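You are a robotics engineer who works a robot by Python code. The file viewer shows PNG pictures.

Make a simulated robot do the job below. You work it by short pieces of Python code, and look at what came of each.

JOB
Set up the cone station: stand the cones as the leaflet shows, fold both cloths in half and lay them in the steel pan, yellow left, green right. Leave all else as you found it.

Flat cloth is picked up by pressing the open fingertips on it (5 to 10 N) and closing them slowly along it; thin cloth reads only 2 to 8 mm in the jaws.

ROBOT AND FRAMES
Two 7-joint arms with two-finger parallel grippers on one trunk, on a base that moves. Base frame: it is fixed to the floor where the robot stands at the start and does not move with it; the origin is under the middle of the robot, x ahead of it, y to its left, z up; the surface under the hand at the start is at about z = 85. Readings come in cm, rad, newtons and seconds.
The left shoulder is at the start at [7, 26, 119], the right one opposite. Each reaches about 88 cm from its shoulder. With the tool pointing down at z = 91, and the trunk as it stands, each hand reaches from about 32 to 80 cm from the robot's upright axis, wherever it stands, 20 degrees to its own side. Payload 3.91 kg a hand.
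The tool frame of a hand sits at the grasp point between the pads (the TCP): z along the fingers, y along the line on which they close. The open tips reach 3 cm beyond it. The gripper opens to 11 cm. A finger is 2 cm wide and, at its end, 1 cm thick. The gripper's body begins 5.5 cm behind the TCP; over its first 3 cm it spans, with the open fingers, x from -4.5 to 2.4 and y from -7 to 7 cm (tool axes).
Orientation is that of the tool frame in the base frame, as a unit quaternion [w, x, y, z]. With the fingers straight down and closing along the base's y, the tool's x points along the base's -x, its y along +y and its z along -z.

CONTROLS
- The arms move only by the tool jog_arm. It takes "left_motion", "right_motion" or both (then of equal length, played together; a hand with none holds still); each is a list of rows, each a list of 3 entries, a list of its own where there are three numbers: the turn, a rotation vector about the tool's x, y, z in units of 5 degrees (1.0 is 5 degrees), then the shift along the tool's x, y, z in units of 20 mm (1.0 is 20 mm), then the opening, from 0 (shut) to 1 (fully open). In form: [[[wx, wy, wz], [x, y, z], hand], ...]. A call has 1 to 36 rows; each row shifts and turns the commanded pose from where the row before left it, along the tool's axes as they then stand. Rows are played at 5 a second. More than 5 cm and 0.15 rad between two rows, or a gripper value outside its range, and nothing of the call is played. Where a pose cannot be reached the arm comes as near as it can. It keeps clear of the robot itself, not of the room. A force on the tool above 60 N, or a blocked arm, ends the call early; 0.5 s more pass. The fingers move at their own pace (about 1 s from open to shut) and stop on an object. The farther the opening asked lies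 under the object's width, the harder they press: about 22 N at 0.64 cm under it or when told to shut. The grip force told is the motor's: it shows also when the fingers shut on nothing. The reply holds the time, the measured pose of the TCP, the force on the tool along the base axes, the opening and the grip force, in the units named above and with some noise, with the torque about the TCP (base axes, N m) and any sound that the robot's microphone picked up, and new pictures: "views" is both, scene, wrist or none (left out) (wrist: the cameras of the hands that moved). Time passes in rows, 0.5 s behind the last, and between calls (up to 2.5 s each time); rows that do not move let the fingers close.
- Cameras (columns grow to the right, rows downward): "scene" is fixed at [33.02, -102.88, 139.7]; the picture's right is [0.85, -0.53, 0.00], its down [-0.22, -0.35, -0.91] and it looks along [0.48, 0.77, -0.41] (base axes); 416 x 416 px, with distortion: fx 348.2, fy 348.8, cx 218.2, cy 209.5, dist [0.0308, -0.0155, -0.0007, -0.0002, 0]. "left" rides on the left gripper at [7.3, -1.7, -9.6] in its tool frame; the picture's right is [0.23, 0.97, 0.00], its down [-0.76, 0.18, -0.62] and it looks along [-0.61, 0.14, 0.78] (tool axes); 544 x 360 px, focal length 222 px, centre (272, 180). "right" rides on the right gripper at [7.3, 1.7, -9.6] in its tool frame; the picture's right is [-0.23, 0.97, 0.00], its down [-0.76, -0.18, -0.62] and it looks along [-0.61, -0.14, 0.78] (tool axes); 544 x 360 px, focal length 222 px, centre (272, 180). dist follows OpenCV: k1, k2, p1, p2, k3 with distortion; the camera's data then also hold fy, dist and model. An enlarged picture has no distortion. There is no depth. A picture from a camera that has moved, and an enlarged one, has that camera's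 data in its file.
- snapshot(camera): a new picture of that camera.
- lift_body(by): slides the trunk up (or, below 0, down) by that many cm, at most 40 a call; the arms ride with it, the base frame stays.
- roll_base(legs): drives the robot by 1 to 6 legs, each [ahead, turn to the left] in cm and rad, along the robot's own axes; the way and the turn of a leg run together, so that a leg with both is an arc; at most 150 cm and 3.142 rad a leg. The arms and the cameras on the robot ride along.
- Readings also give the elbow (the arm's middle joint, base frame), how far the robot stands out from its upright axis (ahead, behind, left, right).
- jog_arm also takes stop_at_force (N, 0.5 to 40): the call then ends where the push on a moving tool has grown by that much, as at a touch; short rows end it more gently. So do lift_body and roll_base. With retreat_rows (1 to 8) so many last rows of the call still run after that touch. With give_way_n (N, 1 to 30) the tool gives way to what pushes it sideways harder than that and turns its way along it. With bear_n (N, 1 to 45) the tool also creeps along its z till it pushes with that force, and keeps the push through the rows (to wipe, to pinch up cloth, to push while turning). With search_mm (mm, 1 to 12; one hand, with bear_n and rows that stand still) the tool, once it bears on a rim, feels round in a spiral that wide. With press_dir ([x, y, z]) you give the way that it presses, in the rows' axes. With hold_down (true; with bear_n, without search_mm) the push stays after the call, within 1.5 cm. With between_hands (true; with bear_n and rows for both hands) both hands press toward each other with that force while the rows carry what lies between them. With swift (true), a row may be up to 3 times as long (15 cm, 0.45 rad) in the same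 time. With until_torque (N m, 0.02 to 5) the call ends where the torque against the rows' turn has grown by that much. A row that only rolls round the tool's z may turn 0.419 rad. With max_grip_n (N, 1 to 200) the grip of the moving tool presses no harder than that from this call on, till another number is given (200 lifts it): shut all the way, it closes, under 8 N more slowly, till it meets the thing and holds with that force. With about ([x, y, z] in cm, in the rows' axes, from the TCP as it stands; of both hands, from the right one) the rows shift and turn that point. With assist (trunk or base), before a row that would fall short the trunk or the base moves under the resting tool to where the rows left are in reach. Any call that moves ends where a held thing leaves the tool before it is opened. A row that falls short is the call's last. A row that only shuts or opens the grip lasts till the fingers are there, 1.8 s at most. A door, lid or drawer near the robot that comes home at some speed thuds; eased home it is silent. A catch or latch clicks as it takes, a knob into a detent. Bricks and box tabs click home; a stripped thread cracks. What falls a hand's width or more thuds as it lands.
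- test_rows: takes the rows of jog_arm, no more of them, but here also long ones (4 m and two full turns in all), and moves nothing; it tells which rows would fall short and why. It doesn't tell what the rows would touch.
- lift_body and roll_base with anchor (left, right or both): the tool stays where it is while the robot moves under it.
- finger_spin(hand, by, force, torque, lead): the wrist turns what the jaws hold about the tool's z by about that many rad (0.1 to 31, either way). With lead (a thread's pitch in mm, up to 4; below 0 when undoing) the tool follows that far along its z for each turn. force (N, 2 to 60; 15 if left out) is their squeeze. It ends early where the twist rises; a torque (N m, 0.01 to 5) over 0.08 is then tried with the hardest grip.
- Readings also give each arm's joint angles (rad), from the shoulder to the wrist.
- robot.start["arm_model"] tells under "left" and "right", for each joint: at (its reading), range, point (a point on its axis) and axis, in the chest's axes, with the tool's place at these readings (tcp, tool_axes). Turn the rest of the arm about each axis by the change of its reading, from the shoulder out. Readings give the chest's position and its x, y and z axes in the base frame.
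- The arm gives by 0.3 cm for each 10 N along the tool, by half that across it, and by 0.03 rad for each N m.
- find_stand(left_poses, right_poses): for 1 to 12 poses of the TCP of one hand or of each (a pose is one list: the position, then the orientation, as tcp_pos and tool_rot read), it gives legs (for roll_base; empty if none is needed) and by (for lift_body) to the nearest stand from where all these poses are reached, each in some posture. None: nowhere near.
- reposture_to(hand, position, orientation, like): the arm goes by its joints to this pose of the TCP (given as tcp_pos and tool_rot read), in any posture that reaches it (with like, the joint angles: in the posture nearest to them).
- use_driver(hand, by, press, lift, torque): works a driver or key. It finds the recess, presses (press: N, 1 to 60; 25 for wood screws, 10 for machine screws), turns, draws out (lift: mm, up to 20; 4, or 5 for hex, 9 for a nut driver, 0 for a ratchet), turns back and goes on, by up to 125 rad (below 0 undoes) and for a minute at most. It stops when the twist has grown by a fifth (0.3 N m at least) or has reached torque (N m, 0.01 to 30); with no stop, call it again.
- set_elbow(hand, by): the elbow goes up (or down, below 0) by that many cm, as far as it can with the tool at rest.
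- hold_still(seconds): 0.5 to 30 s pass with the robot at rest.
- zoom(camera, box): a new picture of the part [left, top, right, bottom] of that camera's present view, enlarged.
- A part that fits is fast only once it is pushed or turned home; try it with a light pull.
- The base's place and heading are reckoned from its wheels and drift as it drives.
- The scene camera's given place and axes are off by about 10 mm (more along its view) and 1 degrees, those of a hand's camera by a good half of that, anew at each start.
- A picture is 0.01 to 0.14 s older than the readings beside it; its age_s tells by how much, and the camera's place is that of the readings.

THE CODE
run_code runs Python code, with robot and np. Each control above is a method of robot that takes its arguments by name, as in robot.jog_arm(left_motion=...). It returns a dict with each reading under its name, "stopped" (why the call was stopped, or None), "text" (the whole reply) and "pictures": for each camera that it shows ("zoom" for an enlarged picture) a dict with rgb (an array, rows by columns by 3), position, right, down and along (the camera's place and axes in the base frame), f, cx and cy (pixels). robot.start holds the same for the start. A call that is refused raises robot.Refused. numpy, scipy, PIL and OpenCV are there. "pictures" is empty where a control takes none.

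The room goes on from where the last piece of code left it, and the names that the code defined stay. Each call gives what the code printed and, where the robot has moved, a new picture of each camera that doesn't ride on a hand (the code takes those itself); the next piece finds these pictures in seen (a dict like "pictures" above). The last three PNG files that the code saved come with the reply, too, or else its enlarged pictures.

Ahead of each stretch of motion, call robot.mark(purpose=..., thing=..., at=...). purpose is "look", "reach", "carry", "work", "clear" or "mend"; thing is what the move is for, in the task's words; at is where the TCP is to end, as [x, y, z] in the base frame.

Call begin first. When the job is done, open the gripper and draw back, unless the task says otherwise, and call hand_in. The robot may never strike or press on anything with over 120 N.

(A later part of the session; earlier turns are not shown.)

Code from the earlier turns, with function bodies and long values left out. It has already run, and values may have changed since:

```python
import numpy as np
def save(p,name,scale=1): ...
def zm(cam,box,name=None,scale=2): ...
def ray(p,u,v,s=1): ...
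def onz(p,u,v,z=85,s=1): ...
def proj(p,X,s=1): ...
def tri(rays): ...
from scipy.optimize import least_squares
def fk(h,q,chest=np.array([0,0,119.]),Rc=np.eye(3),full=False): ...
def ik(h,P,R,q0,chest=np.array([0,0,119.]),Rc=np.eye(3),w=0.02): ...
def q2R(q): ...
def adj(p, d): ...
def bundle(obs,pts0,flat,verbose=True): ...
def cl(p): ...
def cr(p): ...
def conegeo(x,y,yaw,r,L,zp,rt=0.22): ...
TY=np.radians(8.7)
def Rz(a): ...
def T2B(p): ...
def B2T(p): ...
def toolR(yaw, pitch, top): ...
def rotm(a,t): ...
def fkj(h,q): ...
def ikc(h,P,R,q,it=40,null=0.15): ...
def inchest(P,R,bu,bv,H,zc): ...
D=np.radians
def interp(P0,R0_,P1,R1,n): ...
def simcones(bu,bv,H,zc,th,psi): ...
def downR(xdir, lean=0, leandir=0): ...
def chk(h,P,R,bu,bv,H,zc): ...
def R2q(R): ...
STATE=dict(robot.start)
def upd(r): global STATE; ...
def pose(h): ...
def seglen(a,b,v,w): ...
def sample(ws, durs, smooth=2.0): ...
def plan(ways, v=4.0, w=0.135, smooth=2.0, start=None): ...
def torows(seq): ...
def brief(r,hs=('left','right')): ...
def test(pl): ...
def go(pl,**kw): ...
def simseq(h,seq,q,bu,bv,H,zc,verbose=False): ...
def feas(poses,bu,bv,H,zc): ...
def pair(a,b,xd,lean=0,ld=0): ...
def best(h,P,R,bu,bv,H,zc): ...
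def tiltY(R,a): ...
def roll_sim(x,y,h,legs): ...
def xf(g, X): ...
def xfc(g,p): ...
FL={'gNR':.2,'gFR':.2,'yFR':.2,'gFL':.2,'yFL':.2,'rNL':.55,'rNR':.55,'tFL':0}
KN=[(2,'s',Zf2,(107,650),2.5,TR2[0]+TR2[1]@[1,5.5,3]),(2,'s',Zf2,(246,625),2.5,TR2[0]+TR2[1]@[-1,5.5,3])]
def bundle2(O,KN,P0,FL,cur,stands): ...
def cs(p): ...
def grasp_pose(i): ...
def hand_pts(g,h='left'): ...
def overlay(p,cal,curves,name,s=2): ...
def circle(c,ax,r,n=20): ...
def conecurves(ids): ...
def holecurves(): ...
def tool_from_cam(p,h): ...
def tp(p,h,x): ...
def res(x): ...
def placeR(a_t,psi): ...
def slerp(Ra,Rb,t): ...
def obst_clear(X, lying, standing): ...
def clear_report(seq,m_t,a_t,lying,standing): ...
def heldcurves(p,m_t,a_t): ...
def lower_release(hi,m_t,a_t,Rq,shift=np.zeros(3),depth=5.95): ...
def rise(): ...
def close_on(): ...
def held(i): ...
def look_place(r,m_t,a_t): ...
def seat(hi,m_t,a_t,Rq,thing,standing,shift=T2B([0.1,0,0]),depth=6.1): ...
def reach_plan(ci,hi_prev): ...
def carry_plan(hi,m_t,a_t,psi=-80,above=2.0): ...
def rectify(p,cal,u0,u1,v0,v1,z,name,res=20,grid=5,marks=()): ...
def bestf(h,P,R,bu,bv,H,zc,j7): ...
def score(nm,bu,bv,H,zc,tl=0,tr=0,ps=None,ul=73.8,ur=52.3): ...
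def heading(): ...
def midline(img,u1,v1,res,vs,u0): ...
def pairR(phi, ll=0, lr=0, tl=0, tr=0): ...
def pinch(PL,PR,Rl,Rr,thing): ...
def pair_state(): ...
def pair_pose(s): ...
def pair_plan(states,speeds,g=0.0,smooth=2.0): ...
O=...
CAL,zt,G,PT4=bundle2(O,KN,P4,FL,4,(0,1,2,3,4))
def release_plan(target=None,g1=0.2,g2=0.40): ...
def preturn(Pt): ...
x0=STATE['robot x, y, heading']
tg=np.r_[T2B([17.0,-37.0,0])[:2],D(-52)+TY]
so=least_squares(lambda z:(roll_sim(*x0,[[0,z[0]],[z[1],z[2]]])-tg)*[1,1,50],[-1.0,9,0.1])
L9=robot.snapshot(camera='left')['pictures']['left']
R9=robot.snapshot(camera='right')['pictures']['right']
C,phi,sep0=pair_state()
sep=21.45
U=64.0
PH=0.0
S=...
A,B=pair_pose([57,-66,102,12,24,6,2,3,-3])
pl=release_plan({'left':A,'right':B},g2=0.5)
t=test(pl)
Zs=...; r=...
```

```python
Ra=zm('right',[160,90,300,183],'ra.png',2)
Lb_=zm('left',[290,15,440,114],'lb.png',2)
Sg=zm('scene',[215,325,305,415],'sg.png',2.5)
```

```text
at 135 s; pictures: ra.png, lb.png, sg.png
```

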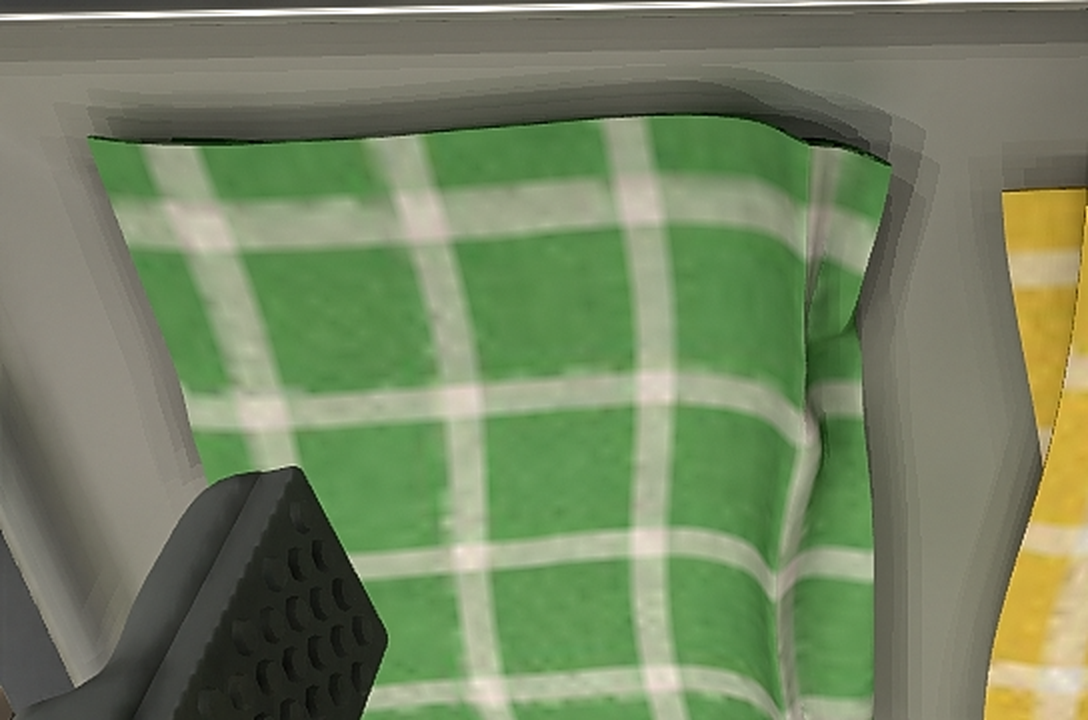

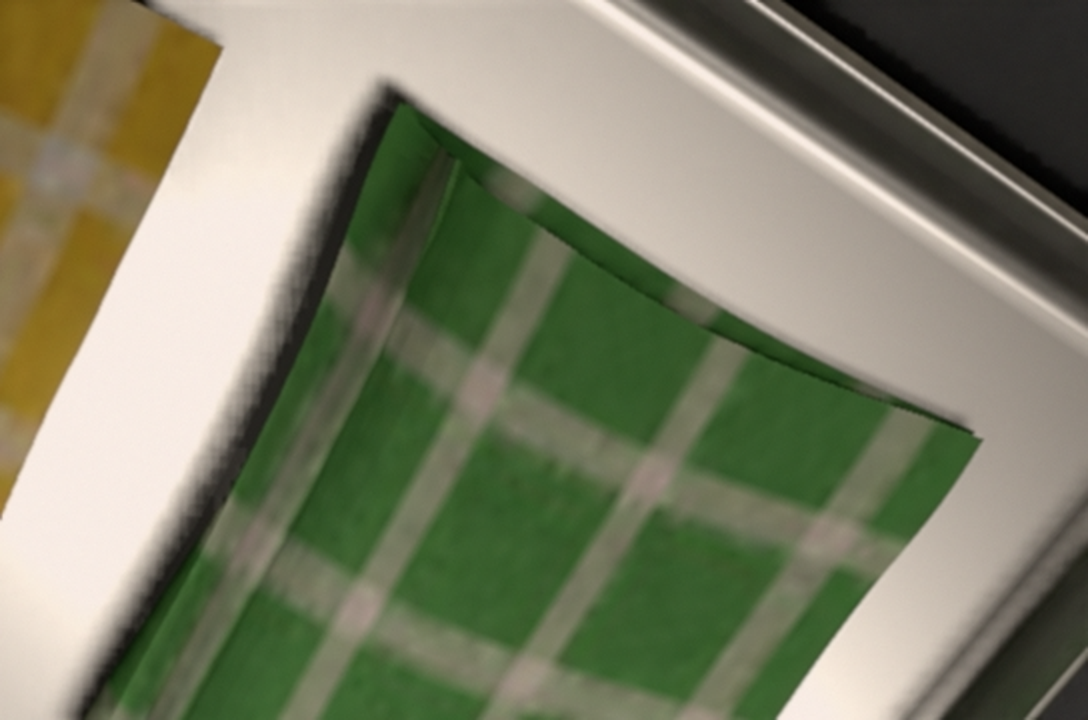

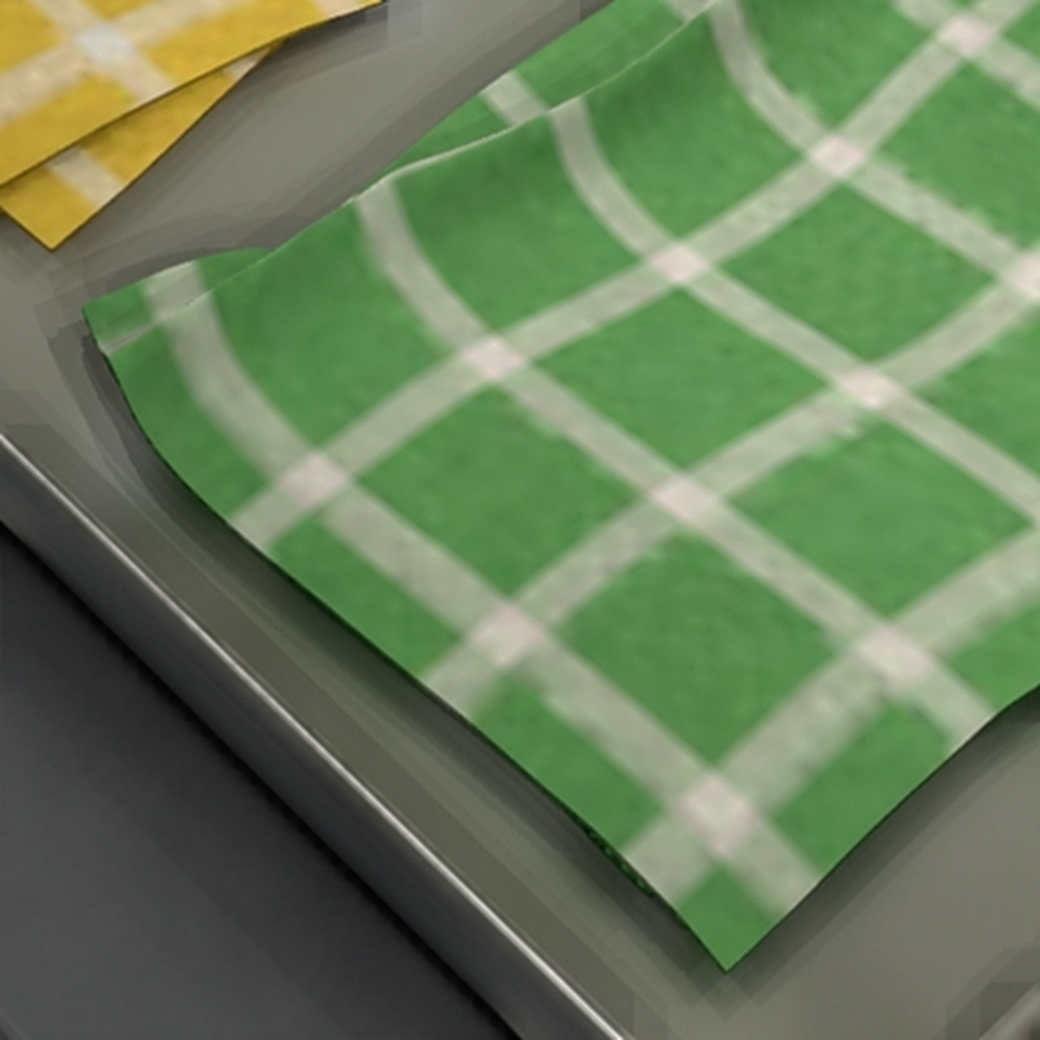

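```python
Lz=r['pictures']['left'];Rz_=r['pictures']['right']
O2=O+[(5,'r',Ra,(89,137),2,'cN'),(0,'s',Sg,(727,971),2.5,'cN'),(5,'l',Lz,(636,429),2,'cN'),
(5,'l',Lb_,(983,438),2,'cF'),(0,'s',Zs,(900,618),2.5,'cF'),(5,'r',Rz_,(428,455),2,'cF'),
(5,'r',Ra,(1002,191),2,'yb'),(0,'s',Sg,(52,250),2.5,'yb'),
(5,'l',Lb_,(224,46),2,'yt'),(0,'s',Zs,(631,474),2.5,'yt'),
(5,'r',Ra,(808,146),2,'crN'),(0,'s',Sg,(105,353),2.5,'crN'),
(5,'r',Ra,(891,166),2,'foN'),(0,'s',Sg,(83,305),2.5,'foN'),
(5,'r',Ra,(778,590),2,'crM'),(0,'s',Sg,(566,104),2.5,'crM'),
(5,'r',Ra,(808,432),2,'crM2'),(0,'s',Sg,(372,190),2.5,'crM2'),
(5,'l',Lz,(934,134),2,'pFR'),(5,'r',Rz_,(266,187),2,'pNR'),(5,'r',Rz_,(858,177),2,'pNL')]
P5=dict(PT4); P5.update({k:T2B(v) for k,v in dict(cN=[50,-84,85.5],cF=[78,-84,85.5],yb=[51,-67,85.4],yt=[77,-67,85.5],crN=[50,-72,87],foN=[50,-70,86.5],crM=[60,-72,87],crM2=[56,-72,87]).items()})
import io,contextlib
with contextlib.redirect_stdout(io.StringIO()): c_,z_,G_,P_=bundle2(O2,KN,P5,FL,5,(0,1,2,3,4,5))
for k in('cN','cF','yb','yt','crN','foN','crM','crM2','pNL','pNR','pFR'): print(k,B2T(P_[k]))
Zc9=zm('scene',[175,160,265,250],'c9.png',2.5)
```

```text
cN [ 50.24 -83.72  85.32]
cF [ 78.09 -83.45  85.54]
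yb [ 51.36 -67.45  85.42]
yt [ 77.21 -67.32  85.56]
crN [ 49.77 -70.74  86.88]
foN [ 50.41 -69.39  86.36]
crM [ 59.33 -71.84  86.88]
crM2 [ 55.47 -71.03  86.86]
pNL [ 47.55 -50.99  86.63]
pNR [ 47.57 -86.94  87.06]
pFR [ 80.95 -87.06  86.79]
at 135 s; pictures: c9.png
```

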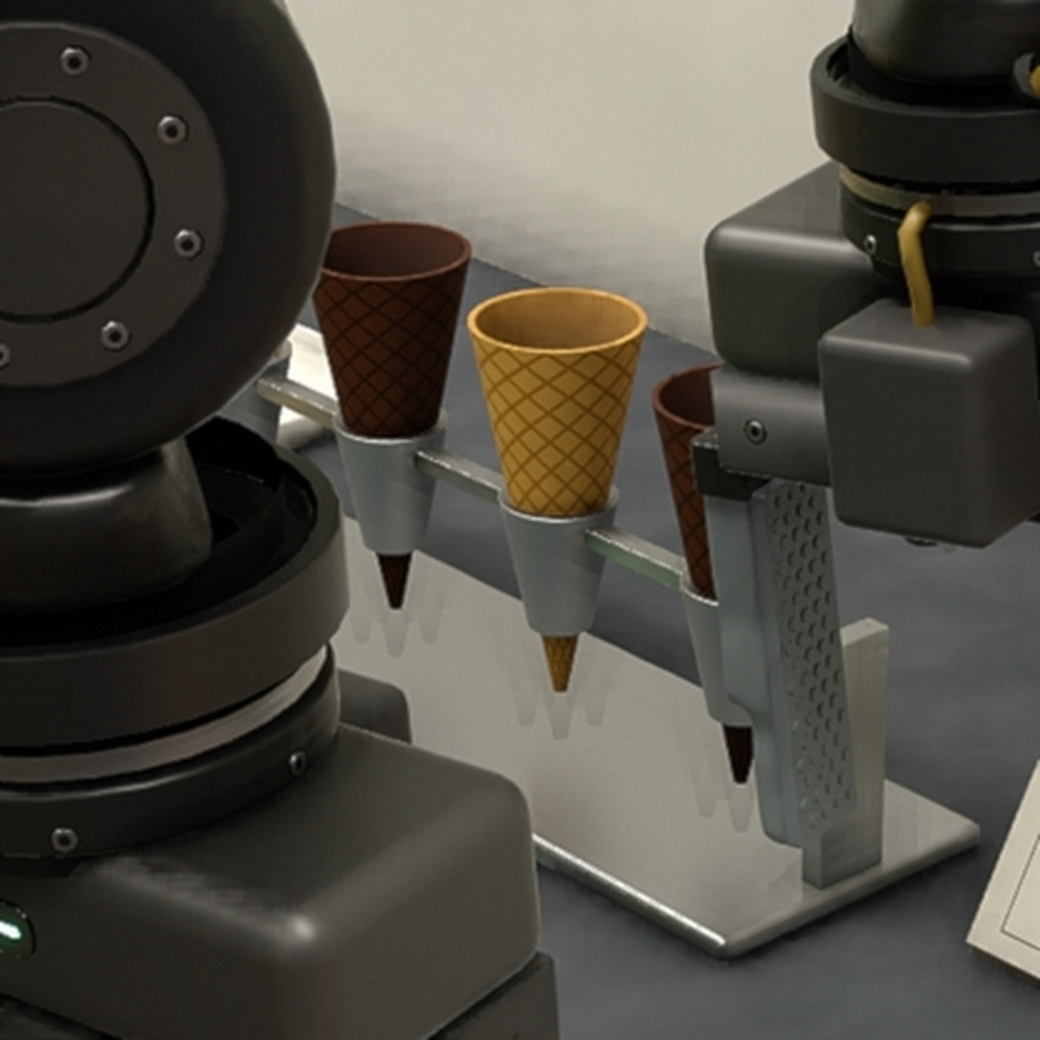

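Request:
hand_in()

```text
Handed in.
```

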